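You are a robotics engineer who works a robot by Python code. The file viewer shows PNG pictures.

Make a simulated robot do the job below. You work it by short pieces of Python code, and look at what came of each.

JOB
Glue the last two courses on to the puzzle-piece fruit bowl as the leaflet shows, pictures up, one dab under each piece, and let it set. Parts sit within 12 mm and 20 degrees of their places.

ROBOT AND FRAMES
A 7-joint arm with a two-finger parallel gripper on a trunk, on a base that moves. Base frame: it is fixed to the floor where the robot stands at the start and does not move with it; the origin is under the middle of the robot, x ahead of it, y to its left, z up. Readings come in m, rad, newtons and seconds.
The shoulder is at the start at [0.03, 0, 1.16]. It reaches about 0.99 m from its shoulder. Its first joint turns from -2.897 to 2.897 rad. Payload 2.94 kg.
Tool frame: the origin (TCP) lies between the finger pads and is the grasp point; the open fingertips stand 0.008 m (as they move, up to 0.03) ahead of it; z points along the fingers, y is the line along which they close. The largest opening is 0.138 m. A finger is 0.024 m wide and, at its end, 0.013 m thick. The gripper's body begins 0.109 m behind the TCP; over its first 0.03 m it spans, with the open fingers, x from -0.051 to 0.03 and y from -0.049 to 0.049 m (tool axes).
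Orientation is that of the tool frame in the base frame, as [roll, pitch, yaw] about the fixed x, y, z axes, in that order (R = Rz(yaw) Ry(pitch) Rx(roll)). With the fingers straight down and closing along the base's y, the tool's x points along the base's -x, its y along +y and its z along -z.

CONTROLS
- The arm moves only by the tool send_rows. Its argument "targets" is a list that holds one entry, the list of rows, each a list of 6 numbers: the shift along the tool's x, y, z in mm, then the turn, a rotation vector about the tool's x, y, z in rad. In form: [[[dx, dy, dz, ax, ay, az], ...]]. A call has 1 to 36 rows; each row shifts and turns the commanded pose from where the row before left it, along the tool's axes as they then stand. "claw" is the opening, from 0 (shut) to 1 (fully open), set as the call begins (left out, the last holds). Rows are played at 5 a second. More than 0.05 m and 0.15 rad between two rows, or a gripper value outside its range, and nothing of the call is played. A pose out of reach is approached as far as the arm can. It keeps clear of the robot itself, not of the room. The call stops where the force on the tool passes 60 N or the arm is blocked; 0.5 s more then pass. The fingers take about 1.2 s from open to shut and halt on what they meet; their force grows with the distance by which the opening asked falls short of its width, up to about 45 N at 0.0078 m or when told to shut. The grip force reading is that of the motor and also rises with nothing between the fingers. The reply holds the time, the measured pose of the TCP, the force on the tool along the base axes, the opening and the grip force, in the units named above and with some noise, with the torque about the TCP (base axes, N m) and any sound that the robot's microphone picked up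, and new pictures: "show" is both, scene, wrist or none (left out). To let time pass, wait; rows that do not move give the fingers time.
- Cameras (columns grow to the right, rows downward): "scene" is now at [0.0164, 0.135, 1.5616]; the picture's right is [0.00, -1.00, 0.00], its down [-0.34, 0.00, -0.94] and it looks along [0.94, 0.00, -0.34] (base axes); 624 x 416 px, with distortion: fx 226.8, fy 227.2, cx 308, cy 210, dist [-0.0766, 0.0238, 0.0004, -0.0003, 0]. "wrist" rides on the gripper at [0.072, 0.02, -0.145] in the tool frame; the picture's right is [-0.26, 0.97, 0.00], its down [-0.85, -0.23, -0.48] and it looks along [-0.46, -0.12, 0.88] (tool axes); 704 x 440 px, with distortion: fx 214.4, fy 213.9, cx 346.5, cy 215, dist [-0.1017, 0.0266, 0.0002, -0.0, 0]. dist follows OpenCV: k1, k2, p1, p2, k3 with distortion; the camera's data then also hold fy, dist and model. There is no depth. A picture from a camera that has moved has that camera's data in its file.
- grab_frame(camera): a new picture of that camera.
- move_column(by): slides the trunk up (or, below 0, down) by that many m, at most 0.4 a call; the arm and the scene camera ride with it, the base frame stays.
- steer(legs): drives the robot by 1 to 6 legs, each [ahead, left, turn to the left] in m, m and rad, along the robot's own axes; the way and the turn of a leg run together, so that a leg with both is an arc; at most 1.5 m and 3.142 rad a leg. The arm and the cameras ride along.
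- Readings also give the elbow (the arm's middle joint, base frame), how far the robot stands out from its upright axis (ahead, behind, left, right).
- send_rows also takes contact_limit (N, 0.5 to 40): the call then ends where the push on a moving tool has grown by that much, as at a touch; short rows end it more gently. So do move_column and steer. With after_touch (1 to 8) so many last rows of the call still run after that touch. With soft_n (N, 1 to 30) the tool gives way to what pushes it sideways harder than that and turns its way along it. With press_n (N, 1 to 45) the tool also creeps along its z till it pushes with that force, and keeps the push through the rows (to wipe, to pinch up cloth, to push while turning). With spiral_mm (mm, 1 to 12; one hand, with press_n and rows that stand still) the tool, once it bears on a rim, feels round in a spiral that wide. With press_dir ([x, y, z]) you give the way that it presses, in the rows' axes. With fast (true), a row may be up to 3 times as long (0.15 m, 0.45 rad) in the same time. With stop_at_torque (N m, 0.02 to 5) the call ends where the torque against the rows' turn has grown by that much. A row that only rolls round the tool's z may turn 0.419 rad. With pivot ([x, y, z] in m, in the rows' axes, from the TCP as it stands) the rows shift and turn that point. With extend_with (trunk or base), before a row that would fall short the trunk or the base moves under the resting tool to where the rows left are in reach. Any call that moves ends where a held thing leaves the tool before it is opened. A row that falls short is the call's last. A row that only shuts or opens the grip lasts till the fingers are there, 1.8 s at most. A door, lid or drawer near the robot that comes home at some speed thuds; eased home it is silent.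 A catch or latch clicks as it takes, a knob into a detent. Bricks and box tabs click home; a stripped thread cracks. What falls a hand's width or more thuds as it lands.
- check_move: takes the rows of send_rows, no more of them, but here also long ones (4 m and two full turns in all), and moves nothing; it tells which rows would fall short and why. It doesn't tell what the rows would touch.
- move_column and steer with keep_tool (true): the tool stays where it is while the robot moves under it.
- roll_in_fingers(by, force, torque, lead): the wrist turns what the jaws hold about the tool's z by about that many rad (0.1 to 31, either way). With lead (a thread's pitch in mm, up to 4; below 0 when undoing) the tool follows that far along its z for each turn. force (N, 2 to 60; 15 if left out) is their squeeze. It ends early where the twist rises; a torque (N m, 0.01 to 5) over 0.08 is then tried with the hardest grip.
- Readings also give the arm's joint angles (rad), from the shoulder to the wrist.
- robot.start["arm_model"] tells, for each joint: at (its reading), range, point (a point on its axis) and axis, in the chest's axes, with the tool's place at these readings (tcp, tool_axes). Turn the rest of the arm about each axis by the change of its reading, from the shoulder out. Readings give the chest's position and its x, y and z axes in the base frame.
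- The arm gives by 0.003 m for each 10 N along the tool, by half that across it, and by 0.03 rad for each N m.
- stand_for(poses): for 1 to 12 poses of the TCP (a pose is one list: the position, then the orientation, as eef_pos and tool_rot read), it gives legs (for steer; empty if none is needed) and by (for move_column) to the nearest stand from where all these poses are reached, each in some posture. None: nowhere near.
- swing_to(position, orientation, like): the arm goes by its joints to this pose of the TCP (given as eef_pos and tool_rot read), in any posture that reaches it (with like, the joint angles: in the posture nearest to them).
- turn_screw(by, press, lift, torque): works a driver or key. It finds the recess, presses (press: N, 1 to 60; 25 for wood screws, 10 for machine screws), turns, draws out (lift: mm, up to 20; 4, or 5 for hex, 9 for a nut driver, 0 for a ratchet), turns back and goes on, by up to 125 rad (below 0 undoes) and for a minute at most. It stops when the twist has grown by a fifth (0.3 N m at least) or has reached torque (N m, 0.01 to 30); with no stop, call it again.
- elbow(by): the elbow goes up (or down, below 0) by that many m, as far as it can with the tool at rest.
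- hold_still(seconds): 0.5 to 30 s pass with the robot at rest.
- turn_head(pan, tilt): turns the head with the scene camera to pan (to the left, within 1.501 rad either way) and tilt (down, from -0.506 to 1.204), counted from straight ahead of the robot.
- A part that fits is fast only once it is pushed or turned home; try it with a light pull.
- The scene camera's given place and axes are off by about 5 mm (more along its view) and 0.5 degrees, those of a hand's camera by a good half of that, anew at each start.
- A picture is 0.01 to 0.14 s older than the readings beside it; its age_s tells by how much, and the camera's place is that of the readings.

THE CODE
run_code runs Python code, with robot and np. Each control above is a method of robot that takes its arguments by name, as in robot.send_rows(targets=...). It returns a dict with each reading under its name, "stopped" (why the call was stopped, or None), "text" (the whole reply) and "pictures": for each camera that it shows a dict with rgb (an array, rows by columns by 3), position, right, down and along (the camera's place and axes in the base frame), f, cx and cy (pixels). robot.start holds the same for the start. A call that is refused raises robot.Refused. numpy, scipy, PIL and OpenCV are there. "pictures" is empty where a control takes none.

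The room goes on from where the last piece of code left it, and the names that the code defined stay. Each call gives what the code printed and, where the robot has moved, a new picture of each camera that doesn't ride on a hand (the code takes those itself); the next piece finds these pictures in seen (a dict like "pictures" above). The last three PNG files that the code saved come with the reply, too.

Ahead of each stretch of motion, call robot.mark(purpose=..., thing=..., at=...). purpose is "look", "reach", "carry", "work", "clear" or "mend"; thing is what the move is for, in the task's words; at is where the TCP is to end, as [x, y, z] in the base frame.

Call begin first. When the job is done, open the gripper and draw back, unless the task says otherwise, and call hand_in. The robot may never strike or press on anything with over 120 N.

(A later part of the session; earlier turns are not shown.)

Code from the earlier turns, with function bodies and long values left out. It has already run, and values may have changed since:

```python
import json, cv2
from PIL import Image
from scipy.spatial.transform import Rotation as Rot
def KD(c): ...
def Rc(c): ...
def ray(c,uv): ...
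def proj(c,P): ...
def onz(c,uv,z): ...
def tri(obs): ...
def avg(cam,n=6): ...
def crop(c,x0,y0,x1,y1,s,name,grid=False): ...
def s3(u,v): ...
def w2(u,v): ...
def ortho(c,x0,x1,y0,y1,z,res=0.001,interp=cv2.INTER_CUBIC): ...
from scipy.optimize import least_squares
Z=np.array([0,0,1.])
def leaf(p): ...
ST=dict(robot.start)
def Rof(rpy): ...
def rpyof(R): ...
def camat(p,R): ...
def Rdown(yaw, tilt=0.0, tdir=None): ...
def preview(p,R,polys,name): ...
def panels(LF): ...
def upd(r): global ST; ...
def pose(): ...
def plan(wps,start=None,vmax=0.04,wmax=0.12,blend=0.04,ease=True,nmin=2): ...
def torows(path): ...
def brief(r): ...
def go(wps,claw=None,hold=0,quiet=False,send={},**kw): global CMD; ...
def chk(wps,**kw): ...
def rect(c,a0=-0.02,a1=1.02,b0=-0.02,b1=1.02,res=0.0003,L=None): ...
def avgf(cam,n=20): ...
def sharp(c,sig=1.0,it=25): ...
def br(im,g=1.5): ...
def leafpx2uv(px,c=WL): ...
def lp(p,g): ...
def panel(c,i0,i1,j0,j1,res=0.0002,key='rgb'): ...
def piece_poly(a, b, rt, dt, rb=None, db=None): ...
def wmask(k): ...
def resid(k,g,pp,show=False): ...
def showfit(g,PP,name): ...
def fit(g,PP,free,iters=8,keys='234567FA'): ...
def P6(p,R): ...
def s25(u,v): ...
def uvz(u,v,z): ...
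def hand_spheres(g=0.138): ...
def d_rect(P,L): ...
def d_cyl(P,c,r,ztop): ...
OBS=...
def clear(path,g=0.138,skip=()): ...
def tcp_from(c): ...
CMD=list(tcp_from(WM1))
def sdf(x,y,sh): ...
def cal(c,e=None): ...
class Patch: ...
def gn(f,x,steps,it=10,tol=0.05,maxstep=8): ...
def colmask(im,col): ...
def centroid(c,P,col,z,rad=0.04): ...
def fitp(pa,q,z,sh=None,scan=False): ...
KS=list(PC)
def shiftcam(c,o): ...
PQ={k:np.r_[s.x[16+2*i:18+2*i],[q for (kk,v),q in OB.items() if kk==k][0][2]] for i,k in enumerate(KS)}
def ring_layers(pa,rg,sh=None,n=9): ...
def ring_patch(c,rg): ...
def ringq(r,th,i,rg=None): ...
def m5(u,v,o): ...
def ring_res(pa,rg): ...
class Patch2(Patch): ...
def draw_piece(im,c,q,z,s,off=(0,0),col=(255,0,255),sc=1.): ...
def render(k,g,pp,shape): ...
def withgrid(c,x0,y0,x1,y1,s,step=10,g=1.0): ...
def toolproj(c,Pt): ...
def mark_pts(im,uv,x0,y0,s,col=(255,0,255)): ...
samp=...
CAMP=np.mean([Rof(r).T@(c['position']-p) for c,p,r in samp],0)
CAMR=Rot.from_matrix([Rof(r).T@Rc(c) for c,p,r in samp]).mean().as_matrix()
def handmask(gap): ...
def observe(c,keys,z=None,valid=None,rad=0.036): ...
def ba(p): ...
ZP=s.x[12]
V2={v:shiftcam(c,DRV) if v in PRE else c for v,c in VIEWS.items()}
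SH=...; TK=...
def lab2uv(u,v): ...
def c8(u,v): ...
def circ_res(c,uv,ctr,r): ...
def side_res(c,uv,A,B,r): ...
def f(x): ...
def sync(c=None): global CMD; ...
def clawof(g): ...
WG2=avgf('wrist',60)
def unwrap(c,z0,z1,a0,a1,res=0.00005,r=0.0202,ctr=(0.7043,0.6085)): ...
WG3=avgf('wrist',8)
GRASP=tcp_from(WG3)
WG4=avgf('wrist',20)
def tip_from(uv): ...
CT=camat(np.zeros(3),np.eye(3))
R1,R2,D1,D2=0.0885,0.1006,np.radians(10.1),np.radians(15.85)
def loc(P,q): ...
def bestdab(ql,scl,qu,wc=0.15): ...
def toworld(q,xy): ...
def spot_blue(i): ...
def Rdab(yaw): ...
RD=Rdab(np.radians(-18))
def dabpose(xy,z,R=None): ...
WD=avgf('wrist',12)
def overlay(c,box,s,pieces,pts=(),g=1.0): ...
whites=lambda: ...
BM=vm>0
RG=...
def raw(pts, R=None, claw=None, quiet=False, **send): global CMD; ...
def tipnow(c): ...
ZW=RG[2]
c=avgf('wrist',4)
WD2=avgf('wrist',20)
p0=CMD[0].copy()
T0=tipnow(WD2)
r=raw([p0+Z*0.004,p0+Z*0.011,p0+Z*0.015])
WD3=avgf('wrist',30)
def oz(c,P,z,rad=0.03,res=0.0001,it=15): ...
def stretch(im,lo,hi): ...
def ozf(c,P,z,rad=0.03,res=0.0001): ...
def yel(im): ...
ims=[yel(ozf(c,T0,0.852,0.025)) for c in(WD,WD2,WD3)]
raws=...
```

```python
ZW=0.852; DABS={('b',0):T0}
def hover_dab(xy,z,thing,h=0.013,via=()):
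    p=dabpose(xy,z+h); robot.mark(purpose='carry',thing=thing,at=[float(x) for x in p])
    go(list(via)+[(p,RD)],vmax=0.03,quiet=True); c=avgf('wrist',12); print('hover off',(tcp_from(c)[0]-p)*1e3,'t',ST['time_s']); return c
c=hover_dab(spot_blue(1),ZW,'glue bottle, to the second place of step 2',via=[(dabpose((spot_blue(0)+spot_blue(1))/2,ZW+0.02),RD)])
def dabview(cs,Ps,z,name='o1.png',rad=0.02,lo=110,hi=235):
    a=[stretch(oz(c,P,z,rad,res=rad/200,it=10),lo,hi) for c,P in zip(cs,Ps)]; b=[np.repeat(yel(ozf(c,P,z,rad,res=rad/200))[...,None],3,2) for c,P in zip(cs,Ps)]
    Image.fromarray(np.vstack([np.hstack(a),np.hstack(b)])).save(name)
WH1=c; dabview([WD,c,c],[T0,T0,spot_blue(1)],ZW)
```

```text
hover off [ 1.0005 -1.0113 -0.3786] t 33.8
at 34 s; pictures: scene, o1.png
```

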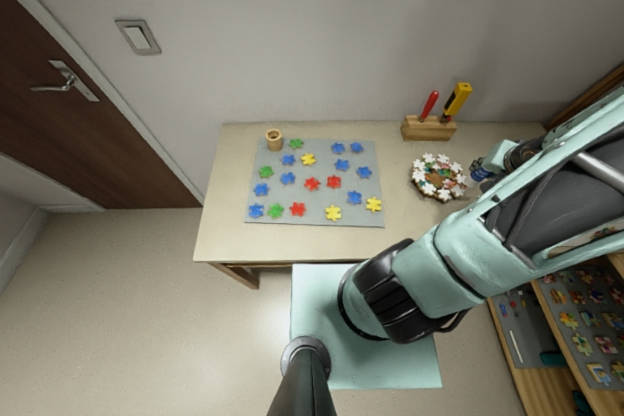

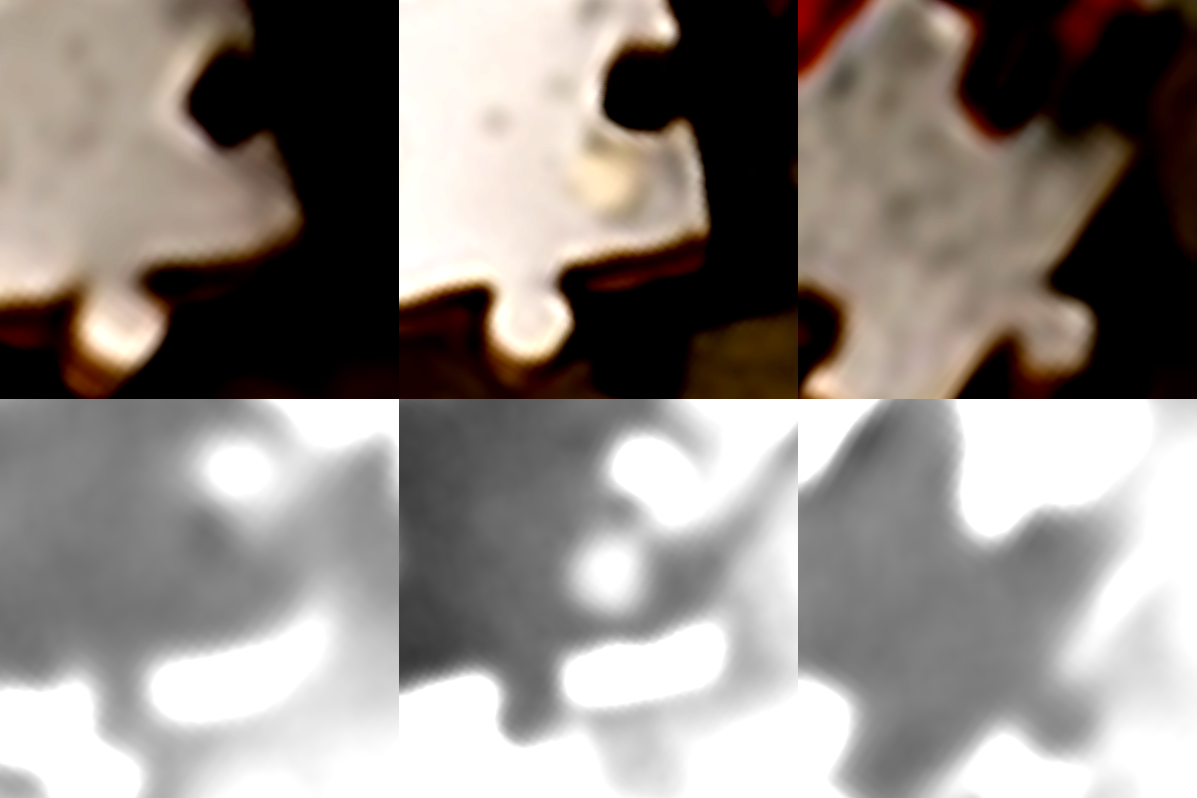

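```python
def press_dab(c,xy,z,thing,lim=1.5):
    global CMD
    sync(c); p0=CMD[0].copy(); p1=dabpose(xy,z+0.003,CMD[1])
    pts=[p0+(p1-p0)*t for t in(0.4,0.75,1)]+[p1-Z*0.0006*(k+1) for k in range(17)]
    robot.mark(purpose='work',thing=thing,at=[float(x) for x in dabpose(xy,z)])
    r=raw(pts,contact_limit=lim,quiet=True); c=sync(); T=tipnow(c)
    print('dab',(r['stopped'] or 'NO TOUCH')[:18],'F',r['ft_force'],'tip-want mm',(T-[*xy,z])*1e3,'t',r['time_s'],[l for l in r['text'].split('\n') if 'sound' in l or 'heard' in l])
    return T,bool(r['stopped'])
def lift_then(xy,z,thing):
    p=CMD[0].copy(); q=dabpose(xy,z+0.013); mid=(p+q)/2; mid[2]=max(p[2]+0.02,q[2]+0.006)
    return hover_dab(xy,z,thing,via=[(p+Z*0.016,RD,0.012),(mid,RD)])
T,ok=press_dab(WH1,spot_blue(1),ZW,'dab of glue, step 2, second place'); DABS['b',1]=T
if ok:
    WH2=lift_then(spot_blue(2),ZW,'glue bottle, to the third place of step 2')
    dabview([WH2,WH2,WH2],[T0,T,spot_blue(2)],ZW)
```

```text
dab stopped in row 17: F [0.1, -0.7, 0.3] tip-want mm [ 0.4782  0.951  -1.7892] t 37.6 []
hover off [-2.077  -2.4334 -2.4944] t 39.0
at 39 s; pictures: scene, o1.png
```

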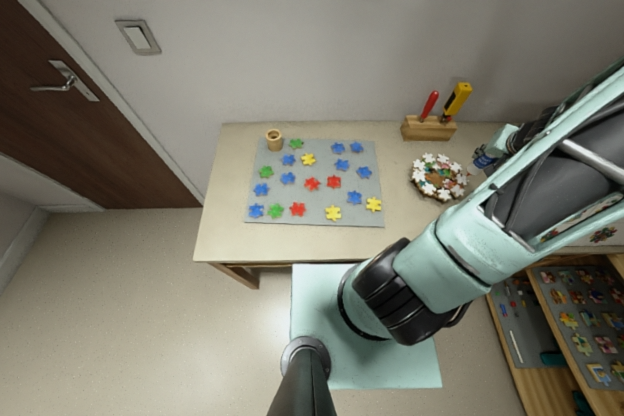

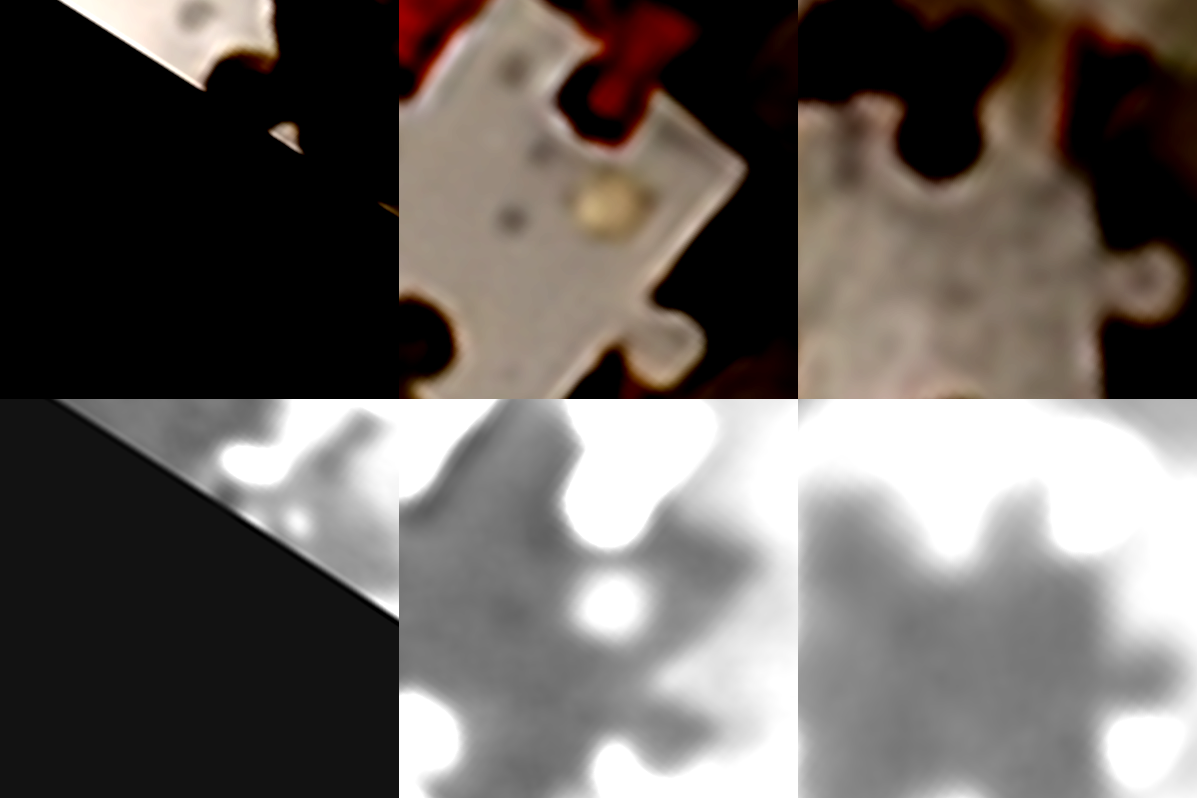

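```python
ZW=0.851
T,ok=press_dab(WH2,spot_blue(2),ZW,'dab of glue, step 2, third place'); DABS['b',2]=T
```

```text
dab stopped in row 16: F [0.2, 0.4, 0.1] tip-want mm [ 2.8273  0.165  -1.331 ] t 42.6 []
at 43 s; pictures: scene
```

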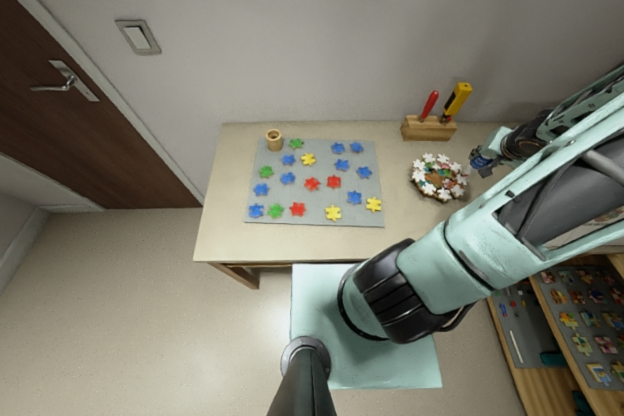

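```python
LOG=[]
def logerr(tag,c=None):
    c=robot.grab_frame(camera='wrist')['pictures']['wrist'] if c is None else c
    p,R=tcp_from(c); e=(p-CMD[0])*1e3; er=Rot.from_matrix(R@CMD[1].T).as_rotvec(); LOG.append((tag,CMD[0].copy(),e,er)); print(tag,'A-C mm',e.round(1),'rot',er.round(3),'t',ST['time_s']); return c
CMD[0]=CMD[0]-[0.0015,0,0]
p=CMD[0].copy()
pOver=GRASP[0]+Z*0.066
robot.mark(purpose='carry',thing='glue bottle, back to its cup',at=[float(x) for x in GRASP[0]])
go([(p+Z*0.016,RD,0.012),(p+[0,0.03,0.028],RD)],quiet=True); c=logerr('lift',avgf('wrist',10))
dabview([c,c,c],[DABS['b',i] for i in range(3)],ZW,lo=90,hi=220)
w=[(np.array([0.69,0.1,1.02]),RD),(np.array([0.69,0.5,1.03]),Rdab(np.radians(18))),(pOver+Z*0.025,GRASP[1]),(pOver,GRASP[1],0.02)]
print(clear(plan(w),0.04))
```

```text
lift A-C mm [0.7 1.1 2. ] rot [-0.     0.002  0.001] t 43.8
{'leaf': 0.083, 'wall': 0.17, 'tools': 0.204, 'glue': 0.099}
at 44 s; pictures: scene, o1.png
```

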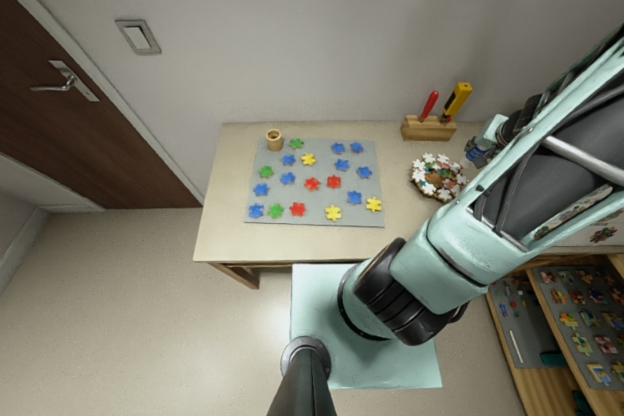

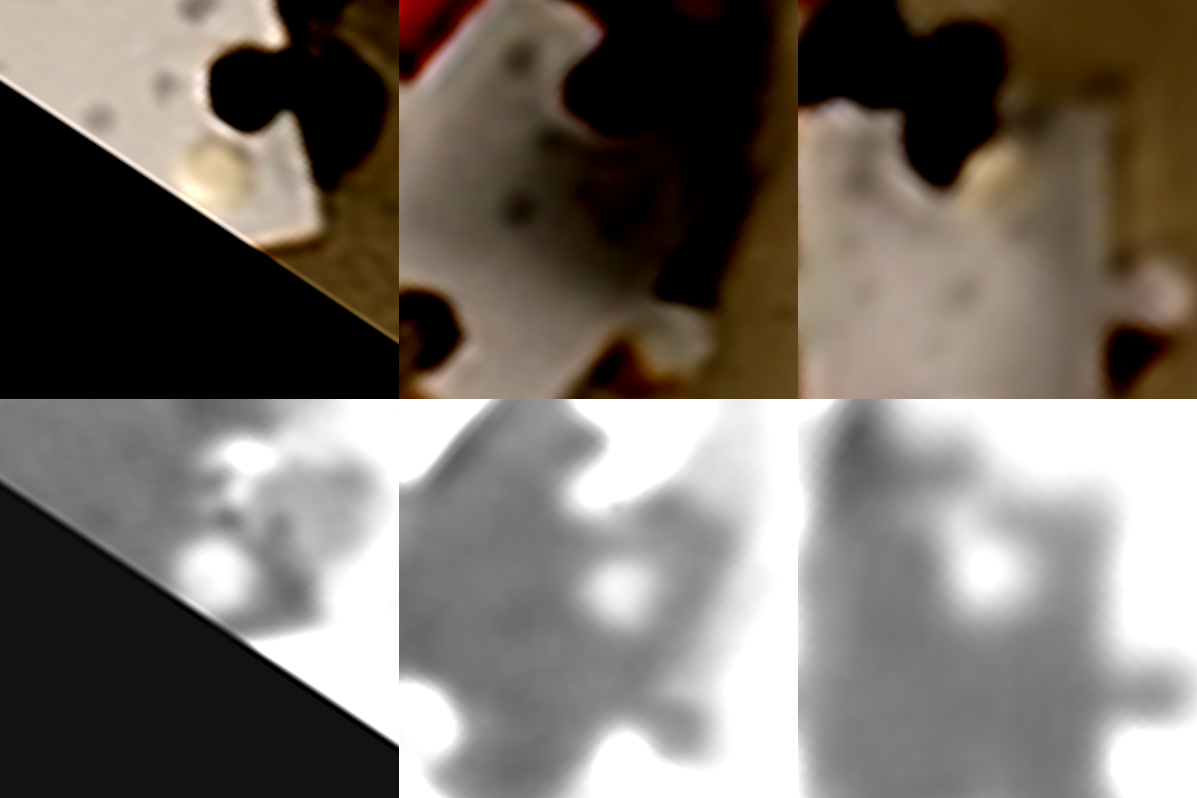

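```python
go(w,quiet=True); c=logerr('over cup',avgf('wrist',8))
def bottle_shift(c,ref=None):
    ref=WG4 if ref is None else ref
    f=lambda k:(k['f32'][...,2]-k['f32'][...,0])[150:232,312:378].astype(np.float32)
    a,b=f(ref),f(c); Wm=np.eye(2,3,dtype=np.float32)
    _,Wm=cv2.findTransformECC(a,b,Wm,cv2.MOTION_TRANSLATION,(3,50,1e-5),None,1); return Wm[:,2]
print('bottle shift px',bottle_shift(c),'tip',tipnow(c))
t=np.linspace(0,2*np.pi,16,endpoint=False)
Image.fromarray(overlay(sharp(c,0.9,10),(280,70,400,200),6,[],np.r_[np.c_[0.7043+0.028*np.cos(t),0.6085+0.028*np.sin(t),0.872+0*t],[tipnow(c)]])).save('o1.png')
```

```text
over cup A-C mm [ 0.1 -0.2  1.4] rot [ 0.    -0.004  0.003] t 48.4
bottle shift px [0.1463 0.2396] tip [0.7049 0.6084 0.886 ]
at 48 s; pictures: scene, o1.png
```

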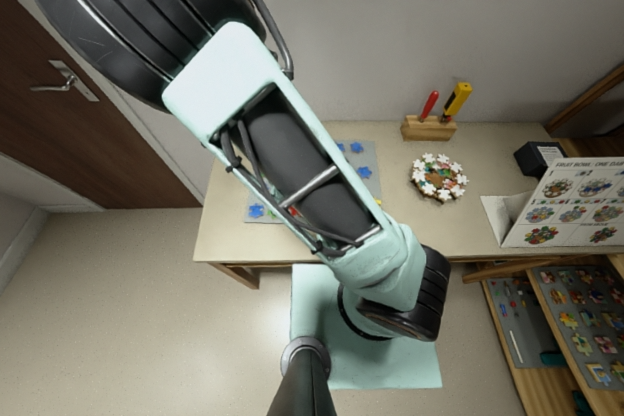

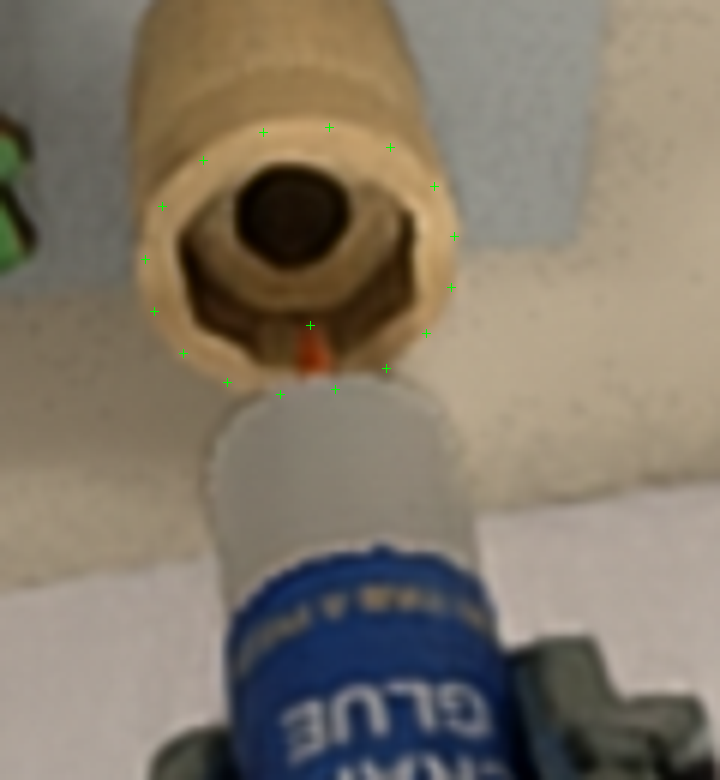

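```python
print(ST['joint angles'],ST['elbow'])
def seat_bottle():
    p0=CMD[0].copy(); g=GRASP[0]; n=int(np.ceil((p0[2]-g[2]-0.005)/0.005))
    pts=[p0+(g+Z*0.005-p0)*(k+1)/n for k in range(n)]+[g+Z*d for d in(0.003,0.0015,0,-0.001,-0.002,-0.003)]
    robot.mark(purpose='carry',thing='glue bottle, into its cup',at=[float(x) for x in g])
    C=pts[-1].copy(); R=CMD[1]
    r=raw(pts,contact_limit=3,quiet=True); c=robot.grab_frame(camera='wrist')['pictures']['wrist']; A=tcp_from(c)[0]
    if r['stopped']: CMD[0]=np.array([C[0],C[1],A[2]]); CMD[1]=R
    print('seat',(r['stopped'] or 'no stop')[:18],'of',len(pts),'A-grasp',((A-g)*1e3).round(1),'F',r['ft_force'],'t',r['time_s']); return A-g
seat_bottle()
```

```text
[-1.134, 0.705, -0.829, 1.845, -2.14, -0.319, 2.656] [0.2854, 0.4507, 1.4229]
seat stopped in row 19: of 19 A-grasp [1.1 3.1 0.4] F [-1.1, -0.2, 1.3] t 53.0
at 53 s; pictures: scene
```

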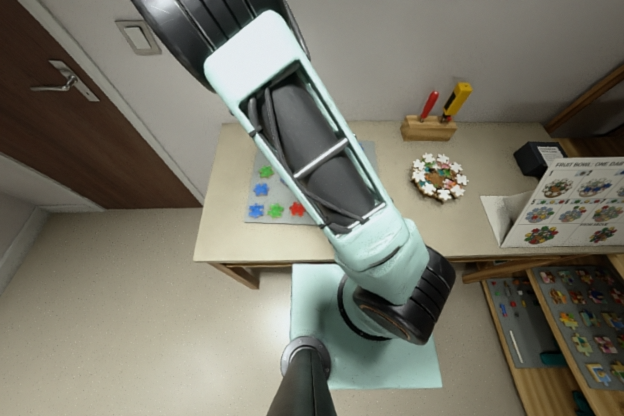

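```python
AM=robot.start['arm_model']; AQ=np.array(AM['at']); AP=np.array(AM['point']); AA=np.array(AM['axis']); AA/=np.linalg.norm(AA,axis=1,keepdims=True); ARG=np.array(AM['range'])
def fk(q,elbow=False):
    R=np.eye(3); t=np.zeros(3); el=None
    for i in range(7):
        if i==3: el=R@AP[3]+t
        Ri=Rot.from_rotvec(AA[i]*(q[i]-AQ[i])).as_matrix(); t=t+R@(AP[i]-Ri@AP[i]); R=R@Ri
    C=np.array(ST['chest axes']).T; c0=np.array(ST['chest position'])
    p=c0+C@(R@np.array(AM['tcp'])+t); Rt=C@R@np.array(AM['tool_axes']).T
    return (p,Rt,c0+C@el) if elbow else (p,Rt)
def ik(p,R,q0,j3=0.0,w=0.02):
    def f(q):
        a,b=fk(q); return np.r_[a-p,0.3*Rot.from_matrix(b@R.T).as_rotvec(),w*(q[2]-j3)]
    s=least_squares(f,np.clip(q0,ARG[:,0]+1e-3,ARG[:,1]-1e-3),bounds=(ARG[:,0],ARG[:,1])); return s.x,np.linalg.norm(s.fun[:6])
print(fk(ST['joint angles'])[0],ST['eef_pos'])
LEFT=set(KS)
def finger_room(k,left,g=0.069):
    q=PQ[k]; xs,ys=np.meshgrid(np.linspace(g/2-0.006,g/2+0.015,8),np.linspace(-0.012,0.012,7)); pts=np.r_[np.c_[xs.ravel(),ys.ravel()],-np.c_[xs.ravel(),ys.ravel()]]
    P=np.array([toworld(q,p) for p in pts]); d={o:sdf(*loc(P,PQ[o]),SH).min() for o in left if o!=k}; o=min(d,key=d.get); return o,round(d[o]*1e3,1)
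OBS['glue']=lambda P:np.minimum(d_cyl(P,(0.7043,0.608),0.029,0.872),d_cyl(P,(0.7043,0.608),0.02,0.956))
SHO=np.array([0.216,0.207]); ZTIP=0.0275; ZMAT=ZP-0.008
def wrap(a): return (a+np.pi)%(2*np.pi)-np.pi
for k in KS:
    q=PQ[k]; bd=np.arctan2(*(q[:2]-SHO)[::-1]); opts=sorted([bd+wrap(q[2]+s*np.pi/2-bd) for s in(-1,1)],key=lambda a:abs(a-bd))
    print(k,'dist %.3f'%np.linalg.norm(q[:2]-SHO),'room',finger_room(k,LEFT),[(round(np.degrees(a)),round(np.degrees(a-bd)),clear([(np.array([q[0],q[1],ZMAT+ZTIP+dz]),Rdown(a)) for dz in(0,0.05)],0.069)['glue']) for a in opts])
for name,r_,d_,z_ in(('blue',R1,D1,0.851),('top',R2,D2,0.859)):
    for i in range(9):
        q=ringq(r_,RG[4]+d_,i); bd=np.arctan2(*(q[:2]-SHO)[::-1]); opts=sorted([bd+wrap(q[2]+s*np.pi/2-bd) for s in(-1,1)],key=lambda a:abs(a-bd))
        print(name,i,q[:2],[(round(np.degrees(a)),round(np.degrees(a-bd)),clear([(np.array([q[0],q[1],z_+ZTIP+dz]),Rdown(a)) for dz in(0,0.05)],0.069)['leaf']) for a in opts])
```

```text
[0.7004 0.6083 0.9282] [0.7021, 0.6086, 0.9288]
b1 dist 0.423 room ('b2', np.float64(8.3)) [(110, 49, 0.183), (-70, -131, 0.183)]
g1 dist 0.378 room ('b1', np.float64(21.5)) [(90, 35, 0.183), (-90, -145, 0.183)]
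r1 dist 0.341 room ('g1', np.float64(-2.5)) [(8, -36, 0.204), (188, 144, 0.185)]
y1 dist 0.288 room ('b4', np.float64(40.1)) [(108, 83, 0.265), (-72, -97, 0.252)]
b2 dist 0.478 room ('b3', np.float64(24.8)) [(21, -32, 0.117), (201, 148, 0.075)]
g2 dist 0.535 room ('b2', np.float64(0.0)) [(127, 79, 0.038), (-53, -101, 0.037)]
b3 dist 0.470 room ('r2', np.float64(15.0)) [(30, -10, 0.084), (210, 170, 0.045)]
r2 dist 0.415 room ('b3', np.float64(14.1)) [(-27, -59, 0.123), (153, 121, 0.123)]
r3 dist 0.409 room ('b6', np.float64(5.8)) [(101, 80, 0.185), (-79, -100, 0.15)]
b4 dist 0.344 room ('y2', np.float64(28.3)) [(98, 87, 0.277), (-82, -93, 0.24)]
y2 dist 0.327 room ('b4', np.float64(30.6)) [(-85, -84, 0.303), (95, 96, 0.344)]
b5 dist 0.546 room ('y3', np.float64(-3.6)) [(10, -27, -0.002), (190, 153, 0.014)]
y3 dist 0.523 room ('g3', np.float64(16.0)) [(-55, -85, 0.044), (125, 95, 0.054)]
b6 dist 0.482 room ('b7', np.float64(7.0)) [(4, -12, 0.165), (184, 168, 0.165)]
b7 dist 0.454 room ('b6', np.float64(17.5)) [(-45, -52, 0.24), (135, 128, 0.263)]
g3 dist 0.613 room ('b5', np.float64(31.4)) [(29, -3, -0.015), (209, 177, -0.015)]
b8 dist 0.562 room ('b6', np.float64(2.9)) [(-59, -76, 0.113), (121, 104, 0.156)]
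b9 dist 0.569 room ('b6', np.float64(36.2)) [(-68, -77, 0.183), (112, 103, 0.232)]
blue 0 [ 0.6167 -0.0307] [(-69, -38, 0.1), (111, 142, 0.049)]
blue 1 [ 0.6568 -0.0761] [(-29, 4, 0.044), (-209, -176, 0.048)]
blue 2 [ 0.7166 -0.085 ] [(11, 42, 0.062), (-169, -138, 0.048)]
blue 3 [ 0.7683 -0.0534] [(51, 77, 0.067), (-129, -103, 0.118)]
blue 4 [0.7875 0.004 ] [(-89, -69, 0.162), (91, 111, 0.127)]
blue 5 [0.7653 0.0603] [(-49, -34, 0.203), (131, 146, 0.193)]
blue 6 [0.7121 0.0892] [(-9, 5, 0.217), (-189, -175, 0.217)]
blue 7 [0.6528 0.0772] [(31, 48, 0.206), (-149, -132, 0.195)]
blue 8 [0.6151 0.0298] [(-109, -85, 0.152), (71, 95, 0.134)]
top 0 [ 0.6096 -0.0443] [(-63, -30, 0.086), (117, 150, 0.036)]
top 1 [ 0.6601 -0.0911] [(-23, 11, 0.032), (-203, -169, 0.035)]
top 2 [ 0.7288 -0.0944] [(17, 48, 0.055), (-163, -132, 0.048)]
top 3 [ 0.7836 -0.0527] [(57, 82, 0.073), (-123, -98, 0.124)]
top 4 [0.7988 0.0144] [(-83, -64, 0.176), (97, 116, 0.146)]
top 5 [0.7673 0.0756] [(-43, -29, 0.219), (137, 151, 0.213)]
top 6 [0.7039 0.1022] [(-3, 9, 0.227), (-183, -171, 0.227)]
top 7 [0.6381 0.0818] [(37, 54, 0.211), (-143, -126, 0.2)]
top 8 [0.6009 0.0239] [(-103, -77, 0.15), (77, 103, 0.129)]
at 53 s; pictures: none, as the robot has not moved
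```

```python
def box_pts(x0,x1,y0,y1,z0,z1,n=6):
    g=np.stack(np.meshgrid(np.linspace(x0,x1,n),np.linspace(y0,y1,n),np.linspace(z0,z1,n)),-1).reshape(-1,3); return g
def hand_spheres(g=0.138):
    P=[box_pts(-0.051,0.03,-0.049,0.049,-0.139,-0.109),box_pts(-0.055,0.04,-0.058,0.058,-0.19,-0.139)]
    for s in(-1,1):
        P+=[box_pts(-0.012,0.012,s*g/2,s*(g/2+0.014),0.005,0.028,3),box_pts(-0.014,0.014,s*g/2,s*(g/2+0.028),-0.03,0.005,3),box_pts(-0.016,0.016,s*g/2,s*(g/2+0.036),-0.109,-0.03,5)]
    S=np.c_[np.concatenate(P),np.full(sum(map(len,P)),0.001)]
    cb=CAMP+box_pts(-0.022,0.022,-0.018,0.018,-0.035,0.002,4)@CAMR.T
    return np.r_[S,np.c_[cb,np.full(len(cb),0.001)],[[0,0,-0.21,0.052],[0,0,-0.24,0.055],[0,0,-0.272,0.06]]]
# compare the hand model with the head camera's first picture
c=V2['S0']; p,R=tcp_from(V2['W0']); im=withgrid(c,370,250,510,375,7,step=1000); mark_pts(im,proj(cal(c),p+hand_spheres()[:,:3]@R.T),370,250,7); 
im0=withgrid(c,370,250,510,375,7,step=1000)
for u,v in proj(cal(c),p+hand_spheres()[:,:3]@R.T): cv2.circle(im0,(int((u-370+.5)*7),int((v-250+.5)*7)),1,(255,0,255),-1)
Image.fromarray(im0).save('o1.png')
q=PQ['b5']
for ps,tl in((-80,0),(-80,0.08),(-80,0.12),(100,0.12)):
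    R=Rdown(np.radians(ps),tl,np.radians(100)); p=np.array([q[0],q[1],ZMAT+0.002])-R[:,2]*0.028
    print(ps,tl,clear([(p+Z*dz,R) for dz in(0,0.03,0.06,0.1)],0.06)['glue'])
Rb5=Rdown(q[2]-np.pi,0.1,q[2]); 
pR=GRASP[0]-GRASP[1][:,2]*0.085+Z*0.012
qa,e=ik(pR,GRASP[1],np.array(ST['joint angles']),j3=ST['joint angles'][2]); print(qa,e)
pS=np.array([q[0]-0.012,q[1]-0.025,0.975])
qb_,e=ik(pS,Rb5,np.array([-0.4,0.4,0,1.7,0,1,2.])); print(qb_,e)
pth=[fk(qa+(qb_-qa)*t) for t in np.linspace(0,1,15)]
for p,R in pth[::2]: print(p,R[:,2],clear([(p,R)],0.06)['glue'])
```

```text
-80 0 0.013
-80 0.08 0.018
-80 0.12 0.019
100 0.12 0.009
[-1.1358  0.5216 -0.7218  1.9951 -2.5559 -0.2055  3.002 ] 0.0009034118846251914
[-0.3181  0.5627 -0.      1.7089  0.1244  0.8348  1.8867] 2.4106136502095933e-10
[0.6561 0.5857 1.0105] [ 0.5074  0.2368 -0.8285] 0.041
[0.6999 0.6035 1.0315] [ 0.6043  0.3025 -0.737 ] 0.041
[0.7439 0.588  1.048 ] [ 0.701   0.2513 -0.6674] 0.07
[0.7724 0.5481 1.0486] [ 0.7404  0.1163 -0.662 ] 0.101
[0.7741 0.5024 1.0305] [ 0.6801 -0.0343 -0.7322] 0.118
[0.746  0.4723 1.0011] [ 0.5098 -0.1209 -0.8517] 0.114
[0.6956 0.4743 0.9761] [ 0.2575 -0.0823 -0.9628] 0.092
[0.6388 0.5126 0.975 ] [-0.0179  0.0982 -0.995 ] 0.053
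at 53 s; pictures: o1.png
```

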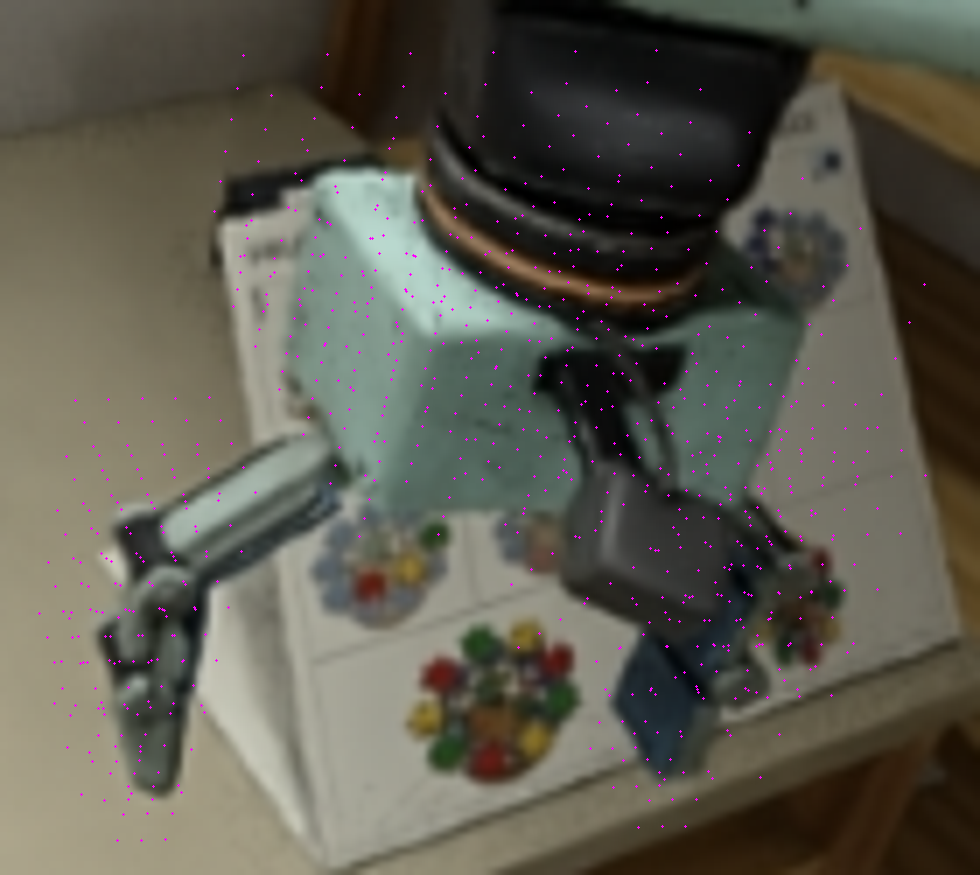

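```python
def go2(wps,pre=0,claw=None,hold=0,send={},**kw):
    global CMD
    path=plan(wps,**kw); rows=[[0.]*6]*pre+torows(path)+[[0.]*6]*hold; assert len(rows)<=36,len(rows)
    a=dict(targets=[rows],**send)
    if claw is not None:a['claw']=float(claw)
    r=upd(robot.send_rows(**a)); CMD=[path[-1][0].copy(),path[-1][1].copy()]
    extra=[l for l in r['text'].split('\n') if not l.startswith(('time_s','eef_pos','tool_rot','ft_force','moment','finger_gap','grip_force','joint angles','elbow','trunk travel','robot x','stands out','chest','head pan','joints allow','mean force'))]
    if extra or r['stopped']: print('  !!',r['stopped'],extra)
    if r['stopped']: sync()
    return r
pR=GRASP[0]-GRASP[1][:,2]*0.07+Z*0.025
chk([(pR,GRASP[1])])
robot.mark(purpose='clear',thing='glue bottle',at=[float(x) for x in pR])
r=go2([(pR,GRASP[1])],pre=2,claw=clawof(0.060)); WR=logerr('released',avgf('wrist',8)); print(ST['joint angles'],ST['finger_gap'])
def bottle_overlay(c,box=(280,60,420,240),s=5):
    t=np.linspace(0,2*np.pi,12,endpoint=False); return overlay(c,box,s,[],np.r_[np.c_[0.7043+0.029*np.cos(t),0.6085+0.029*np.sin(t),0.872+0*t],np.c_[0.7043+0.02*np.cos(t),0.6085+0.02*np.sin(t),0.9554+0*t]])
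Image.fromarray(bottle_overlay(WR)).save('o1.png')
qa=np.array(ST['joint angles']); pth=[fk(qa+(qb_-qa)*t) for t in np.linspace(0,1,15)]; print(clear(pth,0.06))
```

```text
every row is in reach
released A-C mm [ 0.2  1.2 -1.5] rot [ 0.003 -0.004  0.003] t 54.9
[-1.262, 0.63, -0.911, 1.969, -2.128, -0.297, 2.644] 0.0599
{'leaf': 0.603, 'wall': 0.093, 'tools': 0.403, 'glue': 0.028}
at 55 s; pictures: scene, o1.png
```

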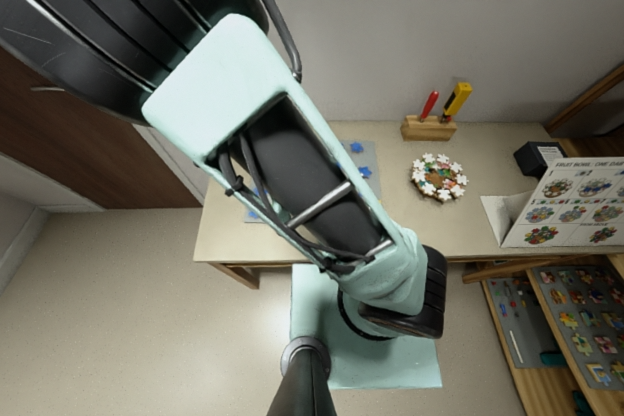

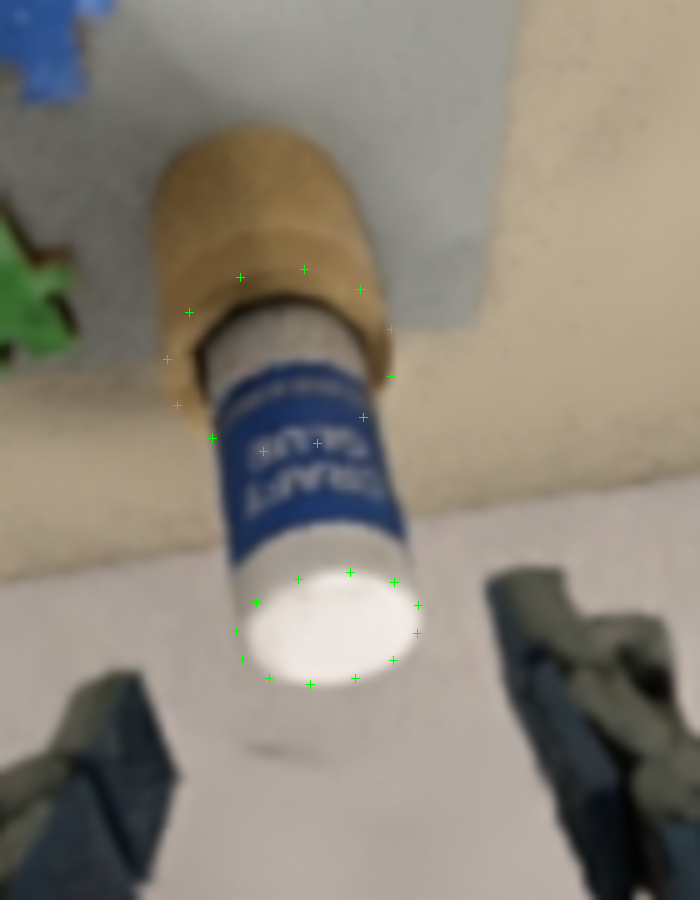

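```python
q=PQ['b5']; pS=np.array([q[0]-0.008,q[1]-0.03,0.995])
qb_,e=ik(pS,Rb5,qb_); pth=[fk(qa+(qb_-qa)*t) for t in np.linspace(0,1,15)]; print(clear(pth,0.06),qb_)
ZT=0.0275
def pickpose(q,R,ztip): return np.array([q[0],q[1],ztip])-R[:,2]*ZT
pP=pickpose(q,Rb5,ZMAT+0.003)
robot.mark(purpose='reach',thing='blue puzzle piece',at=[float(x) for x in pP])
r=upd(robot.swing_to(position=[float(x) for x in pS],orientation=[float(x) for x in rpyof(Rb5)],like=[float(x) for x in qb_])); brief(r); print(ST['joint angles'])
CMD=[pS.copy(),Rb5.copy()]; c=logerr('swing')
```

```text
{'leaf': 0.6, 'wall': 0.088, 'tools': 0.395, 'glue': 0.03} [-0.3058  0.5334 -0.      1.6916  0.1199  0.8822  1.8816]
t 58.4 pos [0.643, 0.5074, 0.9947] rot [3.14, -0.097, 1.748] F [0.0, -0.4, -0.9] gap 0.0599 grip 0.1 stopped None
[-0.3, 0.534, 0.01, 1.696, 0.106, 0.876, 1.895]
swing A-C mm [-2.4 -0.8 -0.4] rot [-0.002 -0.001 -0.001] t 58.4
at 58 s; pictures: scene
```

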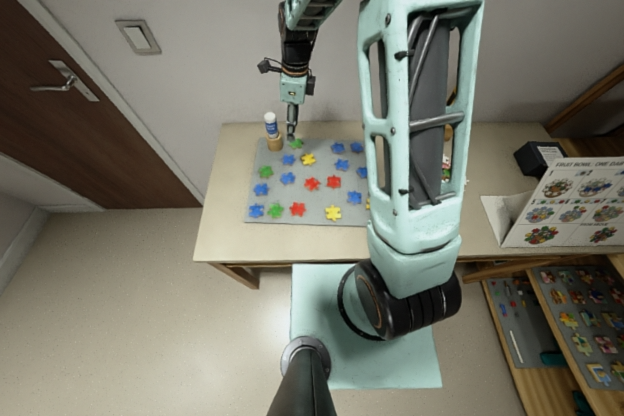

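```python
WS=avgf('wrist',10); print(tcp_from(WS)[0],ST['eef_pos'],fk(ST['joint angles'])[0])
r=robot.check_move(targets=[[[0,0,0,0,0,0]]]); print(r.keys())
o=observe(WS,KS,valid=handmask(0.06))
for k,(q,cost) in o.items(): print(k,np.round((q-PQ[k])*[1e3,1e3,57.3],1),round(cost,2))
Image.fromarray(overlay(WS,(150,0,560,330),3,[(PQ[k],ZP,1) for k in KS])).save('o1.png')
```

```text
[0.6405 0.5068 0.9946] [0.643, 0.5074, 0.9947] [0.6424 0.5067 0.9929]
dict_keys(['stopped', 'text', 'every row is in reach', 'pictures'])
b1 [-2.1 -1.1 -0.8] 0.99
g1 [-1.3 -0.1  0.5] 0.99
r1 [-1.3 -0.1 -0.3] 0.69
b2 [-3.5 -1.6 -0.9] 2.14
g2 [-0.2 -0.   4. ] 3.64
b3 [-3.  -0.2 -1.2] 1.76
r3 [-1.7 -0.2  0.4] 0.7
b4 [-2.1 -0.9 -0.5] 1.3
b5 [-1.5  0.4  0.4] 1.51
b6 [-1.4 -0.9 -1.7] 0.74
b7 [-1.9 -1.1  1.6] 0.84
g3 [-1.5 -1.3 -0.1] 1.59
at 58 s; pictures: scene, o1.png
```

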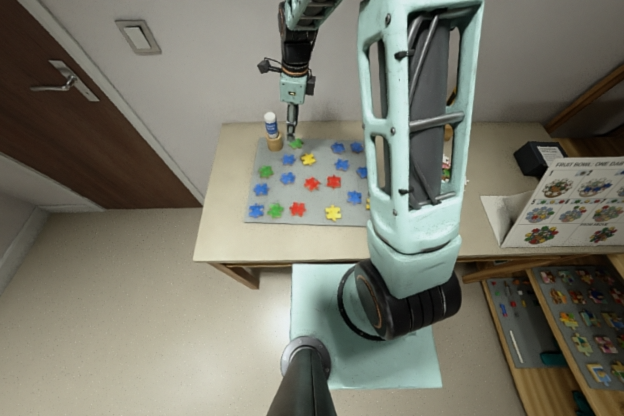

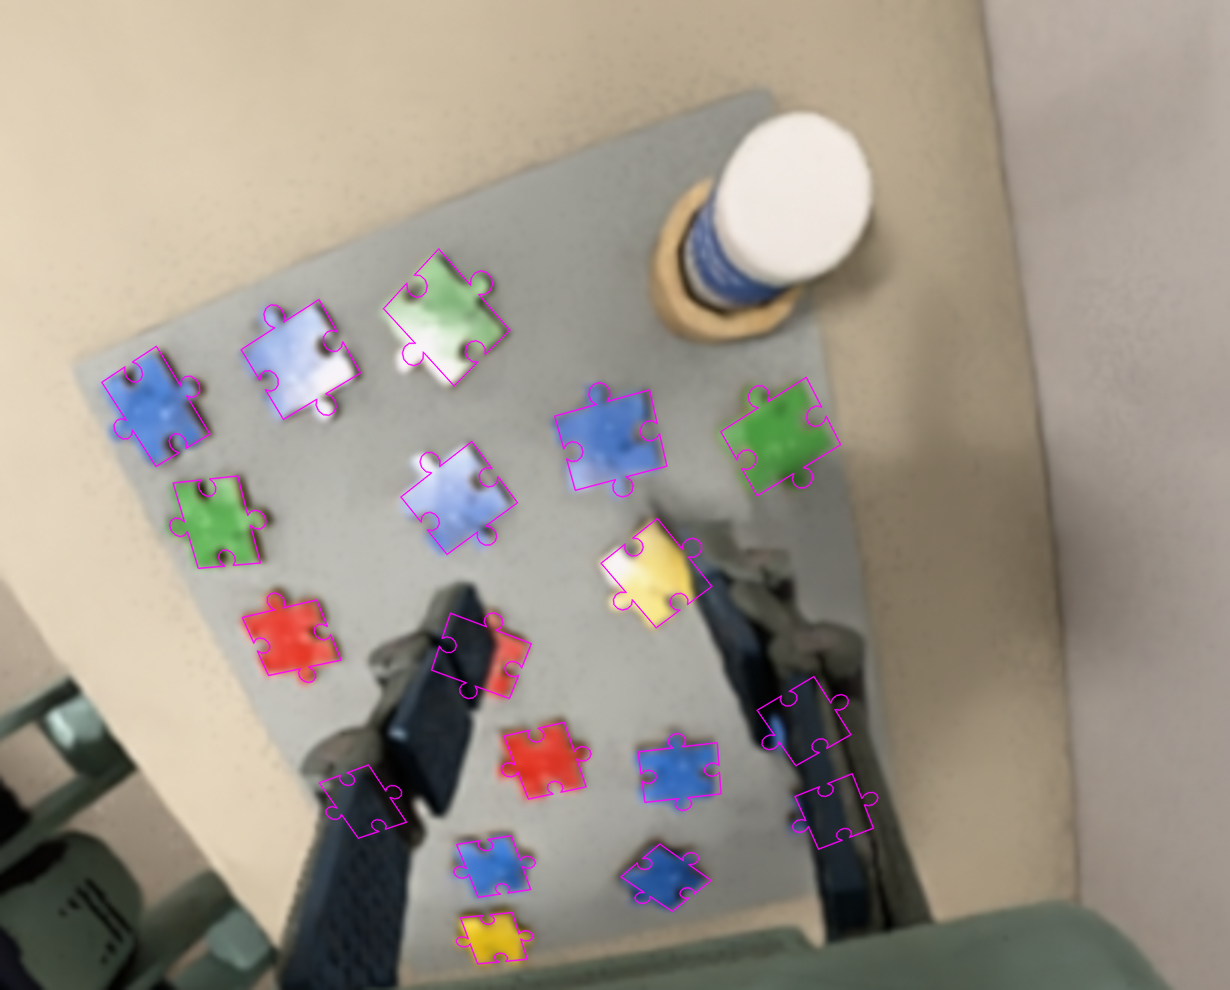

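```python
r=upd(robot.hold_still(seconds=0.5)); c=robot.grab_frame(camera='wrist')['pictures']['wrist']; print(r['time_s'],r['eef_pos'],r['tool_rot'],tcp_from(c)[0],rpyof(tcp_from(c)[1]))
samp+=[(WG2,[0.6987,0.6033,0.9273],[-3.136,0.603,-2.704]),(WG3,[0.7002,0.6062,0.9284],[-3.136,0.594,-2.705]),(WG4,[0.6998,0.6076,1.0201],[-3.136,0.594,-2.705]),(WD,[0.613,-0.0221,0.9887],[-3.14,0.593,2.831]),(WD2,[0.6131,-0.0236,0.9604],[-3.138,0.593,2.831]),(WD3,[0.6119,-0.0256,0.9756],[-3.136,0.592,2.829]),(WS,[0.643,0.5074,0.9947],[3.14,-0.097,1.748]),(c,r['eef_pos'],r['tool_rot'])]
for c_,p,rr in samp: print(Rof(rr).T@(c_['position']-p),(tcp_from(c_)[0]-p)*1e3,Rot.from_matrix(Rof(rr).T@Rc(c_)@CAMR.T).as_rotvec())
```

```text
58.9 [0.6433, 0.5069, 0.9946] [3.14, -0.097, 1.748] [0.6408 0.5063 0.9945] [ 3.141  -0.097   1.7504]
[ 0.0725  0.018  -0.1443] [ 0.692  -0.8913 -0.939 ] [ 0.0002 -0.0008 -0.0018]
[ 0.0734  0.0195 -0.1459] [-0.8308  0.3937  0.2512] [-0.0009 -0.0006 -0.0002]
[ 0.0733  0.0196 -0.1448] [-0.3229  0.2838 -0.4812] [0.0013 0.0002 0.0009]
[ 0.0731  0.0195 -0.1453] [-0.4073  0.3105 -0.1513] [0.0004 0.0018 0.0001]
[ 0.073   0.0184 -0.1462] [-0.1108 -0.6605  0.8462] [-0.0009 -0.0007  0.0009]
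[ 0.0739  0.019  -0.1459] [-1.114  -0.1794 -0.1556] [-0.0015  0.0013 -0.0015]
[ 0.074   0.0186 -0.146 ] [-1.0974 -0.4057  0.0096] [-0.0031  0.0001 -0.0009]
[ 0.0729  0.0182 -0.145 ] [ 0.2542 -0.4102 -0.6066] [-0.0015  0.0032 -0.0011]
[ 0.0728  0.0204 -0.1451] [ 0.5972  1.2767 -0.2398] [ 0.0003  0.0014 -0.0002]
[ 0.074   0.0181 -0.1458] [-1.4446 -0.8569 -0.0768] [ 0.0027  0.0001 -0.0002]
[ 0.0728  0.0179 -0.1451] [ 0.1561 -0.622  -0.1365] [-0.0028  0.0006 -0.0015]
[ 0.0729  0.0164 -0.1452] [-2.5492 -0.6168 -0.1321] [ 0.001   0.0003 -0.0018]
[ 0.073   0.0164 -0.1452] [-2.5246 -0.5678 -0.1129] [ 0.0012  0.     -0.0024]
at 59 s; pictures: scene
```

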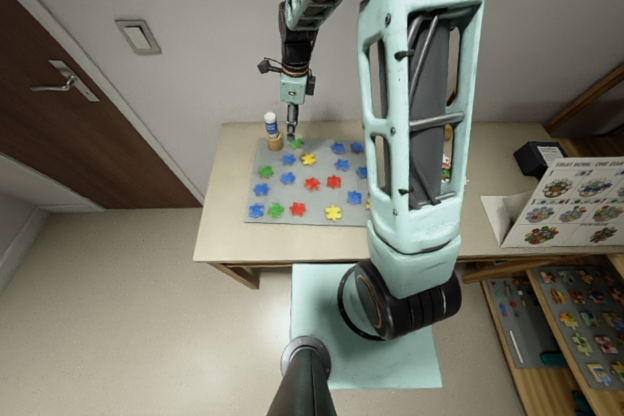

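```python
def ringfit(c,valid,rg=None,free=(0,1)):
    rg=RG if rg is None else rg
    pa=Patch2(c,(200,0,520,260),rg[:3],valid); X,Y,_,_=pa.xy(rg[2]); pa.m=pa.m&(np.hypot(X-rg[0],Y-rg[1])<0.11).reshape(pa.shape)
    pa.w0=ring_layers(pa,rg[:5])[1]; pa.lo,pa.hi=105,155
    def f(x):
        g=rg.copy(); g[list(free)]=x; return ring_res(pa,g)
    return gn(f,rg[list(free)],np.array([.0004,.0004,.0004,.0003,.005,.005])[list(free)],it=15)[0]
g=RG.copy(); g[2]=0.851; g[3]=0.0776; g[5]=0.845; g[:2]=0.7015,0.001
for n,c_,off in(('WD',WD,(0.6,1.3)),('WD2',WD2,(-1.4,-0.9)),('WD3',WD3,(0.16,-0.6)),('WH1',WH1,None),('WH2',WH2,None)):
    print(n,ringfit(c_,BM,g)*1e3,off)
```

```text
WD [701.3969   1.0118] (0.6, 1.3)
WD2 [700.1337   0.0137] (-1.4, -0.9)
WD3 [701.1572   0.0623] (0.16, -0.6)
WH1 [702.0366   0.3137] None
WH2 [701.072  -0.02 ] None
at 59 s; pictures: none, as the robot has not moved
```

```python
def shot(n=8):
    c=avgf('wrist',n); d=np.array(ST['eef_pos'])-tcp_from(c)[0]; c['position']=c['position']+0.5*d; c['d']=d; return c
RG[:2]=0.7005,0.001; RG[2]=0.851; RG[3]=0.0775; RG[5]=0.845
pH=pickpose(PQ['b5'],Rb5,ZMAT+0.026)
w=[(pH+[-0.002,-0.012,0.05],Rb5),(pH,Rb5,0.025)]; print(clear(plan(w),0.06))
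go2(w); c=logerr('hover',shot())
def see_piece(c,k,gap,z=None,q0=None):
    z=ZP if z is None else z; q0=PQ[k] if q0 is None else q0
    pa=Patch(c,[q0[0],q0[1],z],rad=0.036,valid=handmask2(gap)); q,cost=fitp(pa,q0,z); x,c2=gn(lambda v:pa.res(v[:3],v[3],SH,TK),np.r_[q,z],[.0003,.0003,.01,.0005])
    print(k,'seen-map',np.round((q-q0)*[1e3,1e3,57.3],1),'cost %.2f frac %.2f'%(cost,pa.frac),'free z',np.round(x[3],4)); return q
def handmask2(gap):
    m=np.ones((440,704),np.uint8); cv2.fillPoly(m,[np.array([(60,440),(150,345),(420,303),(520,296),(650,440)])],0); ct=cal(CT)
    zt=0.0298-0.0218*(gap/0.138)**2.9
    for s in(-1,1):
        for b in(box_pts(-0.0125,0.0125,s*(gap/2),s*(gap/2+0.0145),zt-0.03,zt,2),box_pts(-0.013,0.013,s*gap/2,s*(gap/2+0.026),-0.03,zt-0.022,2),box_pts(-0.016,0.016,s*gap/2,s*(gap/2+0.034),-0.09,-0.02,2)):
            cv2.fillConvexPoly(m,cv2.convexHull(np.round(proj(ct,b)).astype(np.int32)),0)
    return cv2.erode(m,np.ones((3,3),np.uint8))>0
q=see_piece(c,'b5',0.06); WHb5=c
im=overlay(c,(250,90,450,260),5,[(q,ZP,1)]); m=cv2.resize(handmask2(0.06)[90:260,250:450].astype(np.uint8),(1000,850),interpolation=cv2.INTER_NEAREST); cv2.drawContours(im,cv2.findContours(m,cv2.RETR_LIST,cv2.CHAIN_APPROX_NONE)[0],-1,(255,255,0),1)
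Image.fromarray(im).save('o1.png')
```

```text
{'leaf': 0.624, 'wall': 0.192, 'tools': 0.439, 'glue': 0.019}
hover A-C mm [ 1.1 -1.3 -1.4] rot [-0.001  0.004 -0.001] t 60.3
b5 seen-map [ 5.6 -1.2  7.3] cost 4.05 frac 0.95 free z 0.8495
at 60 s; pictures: scene, o1.png
```

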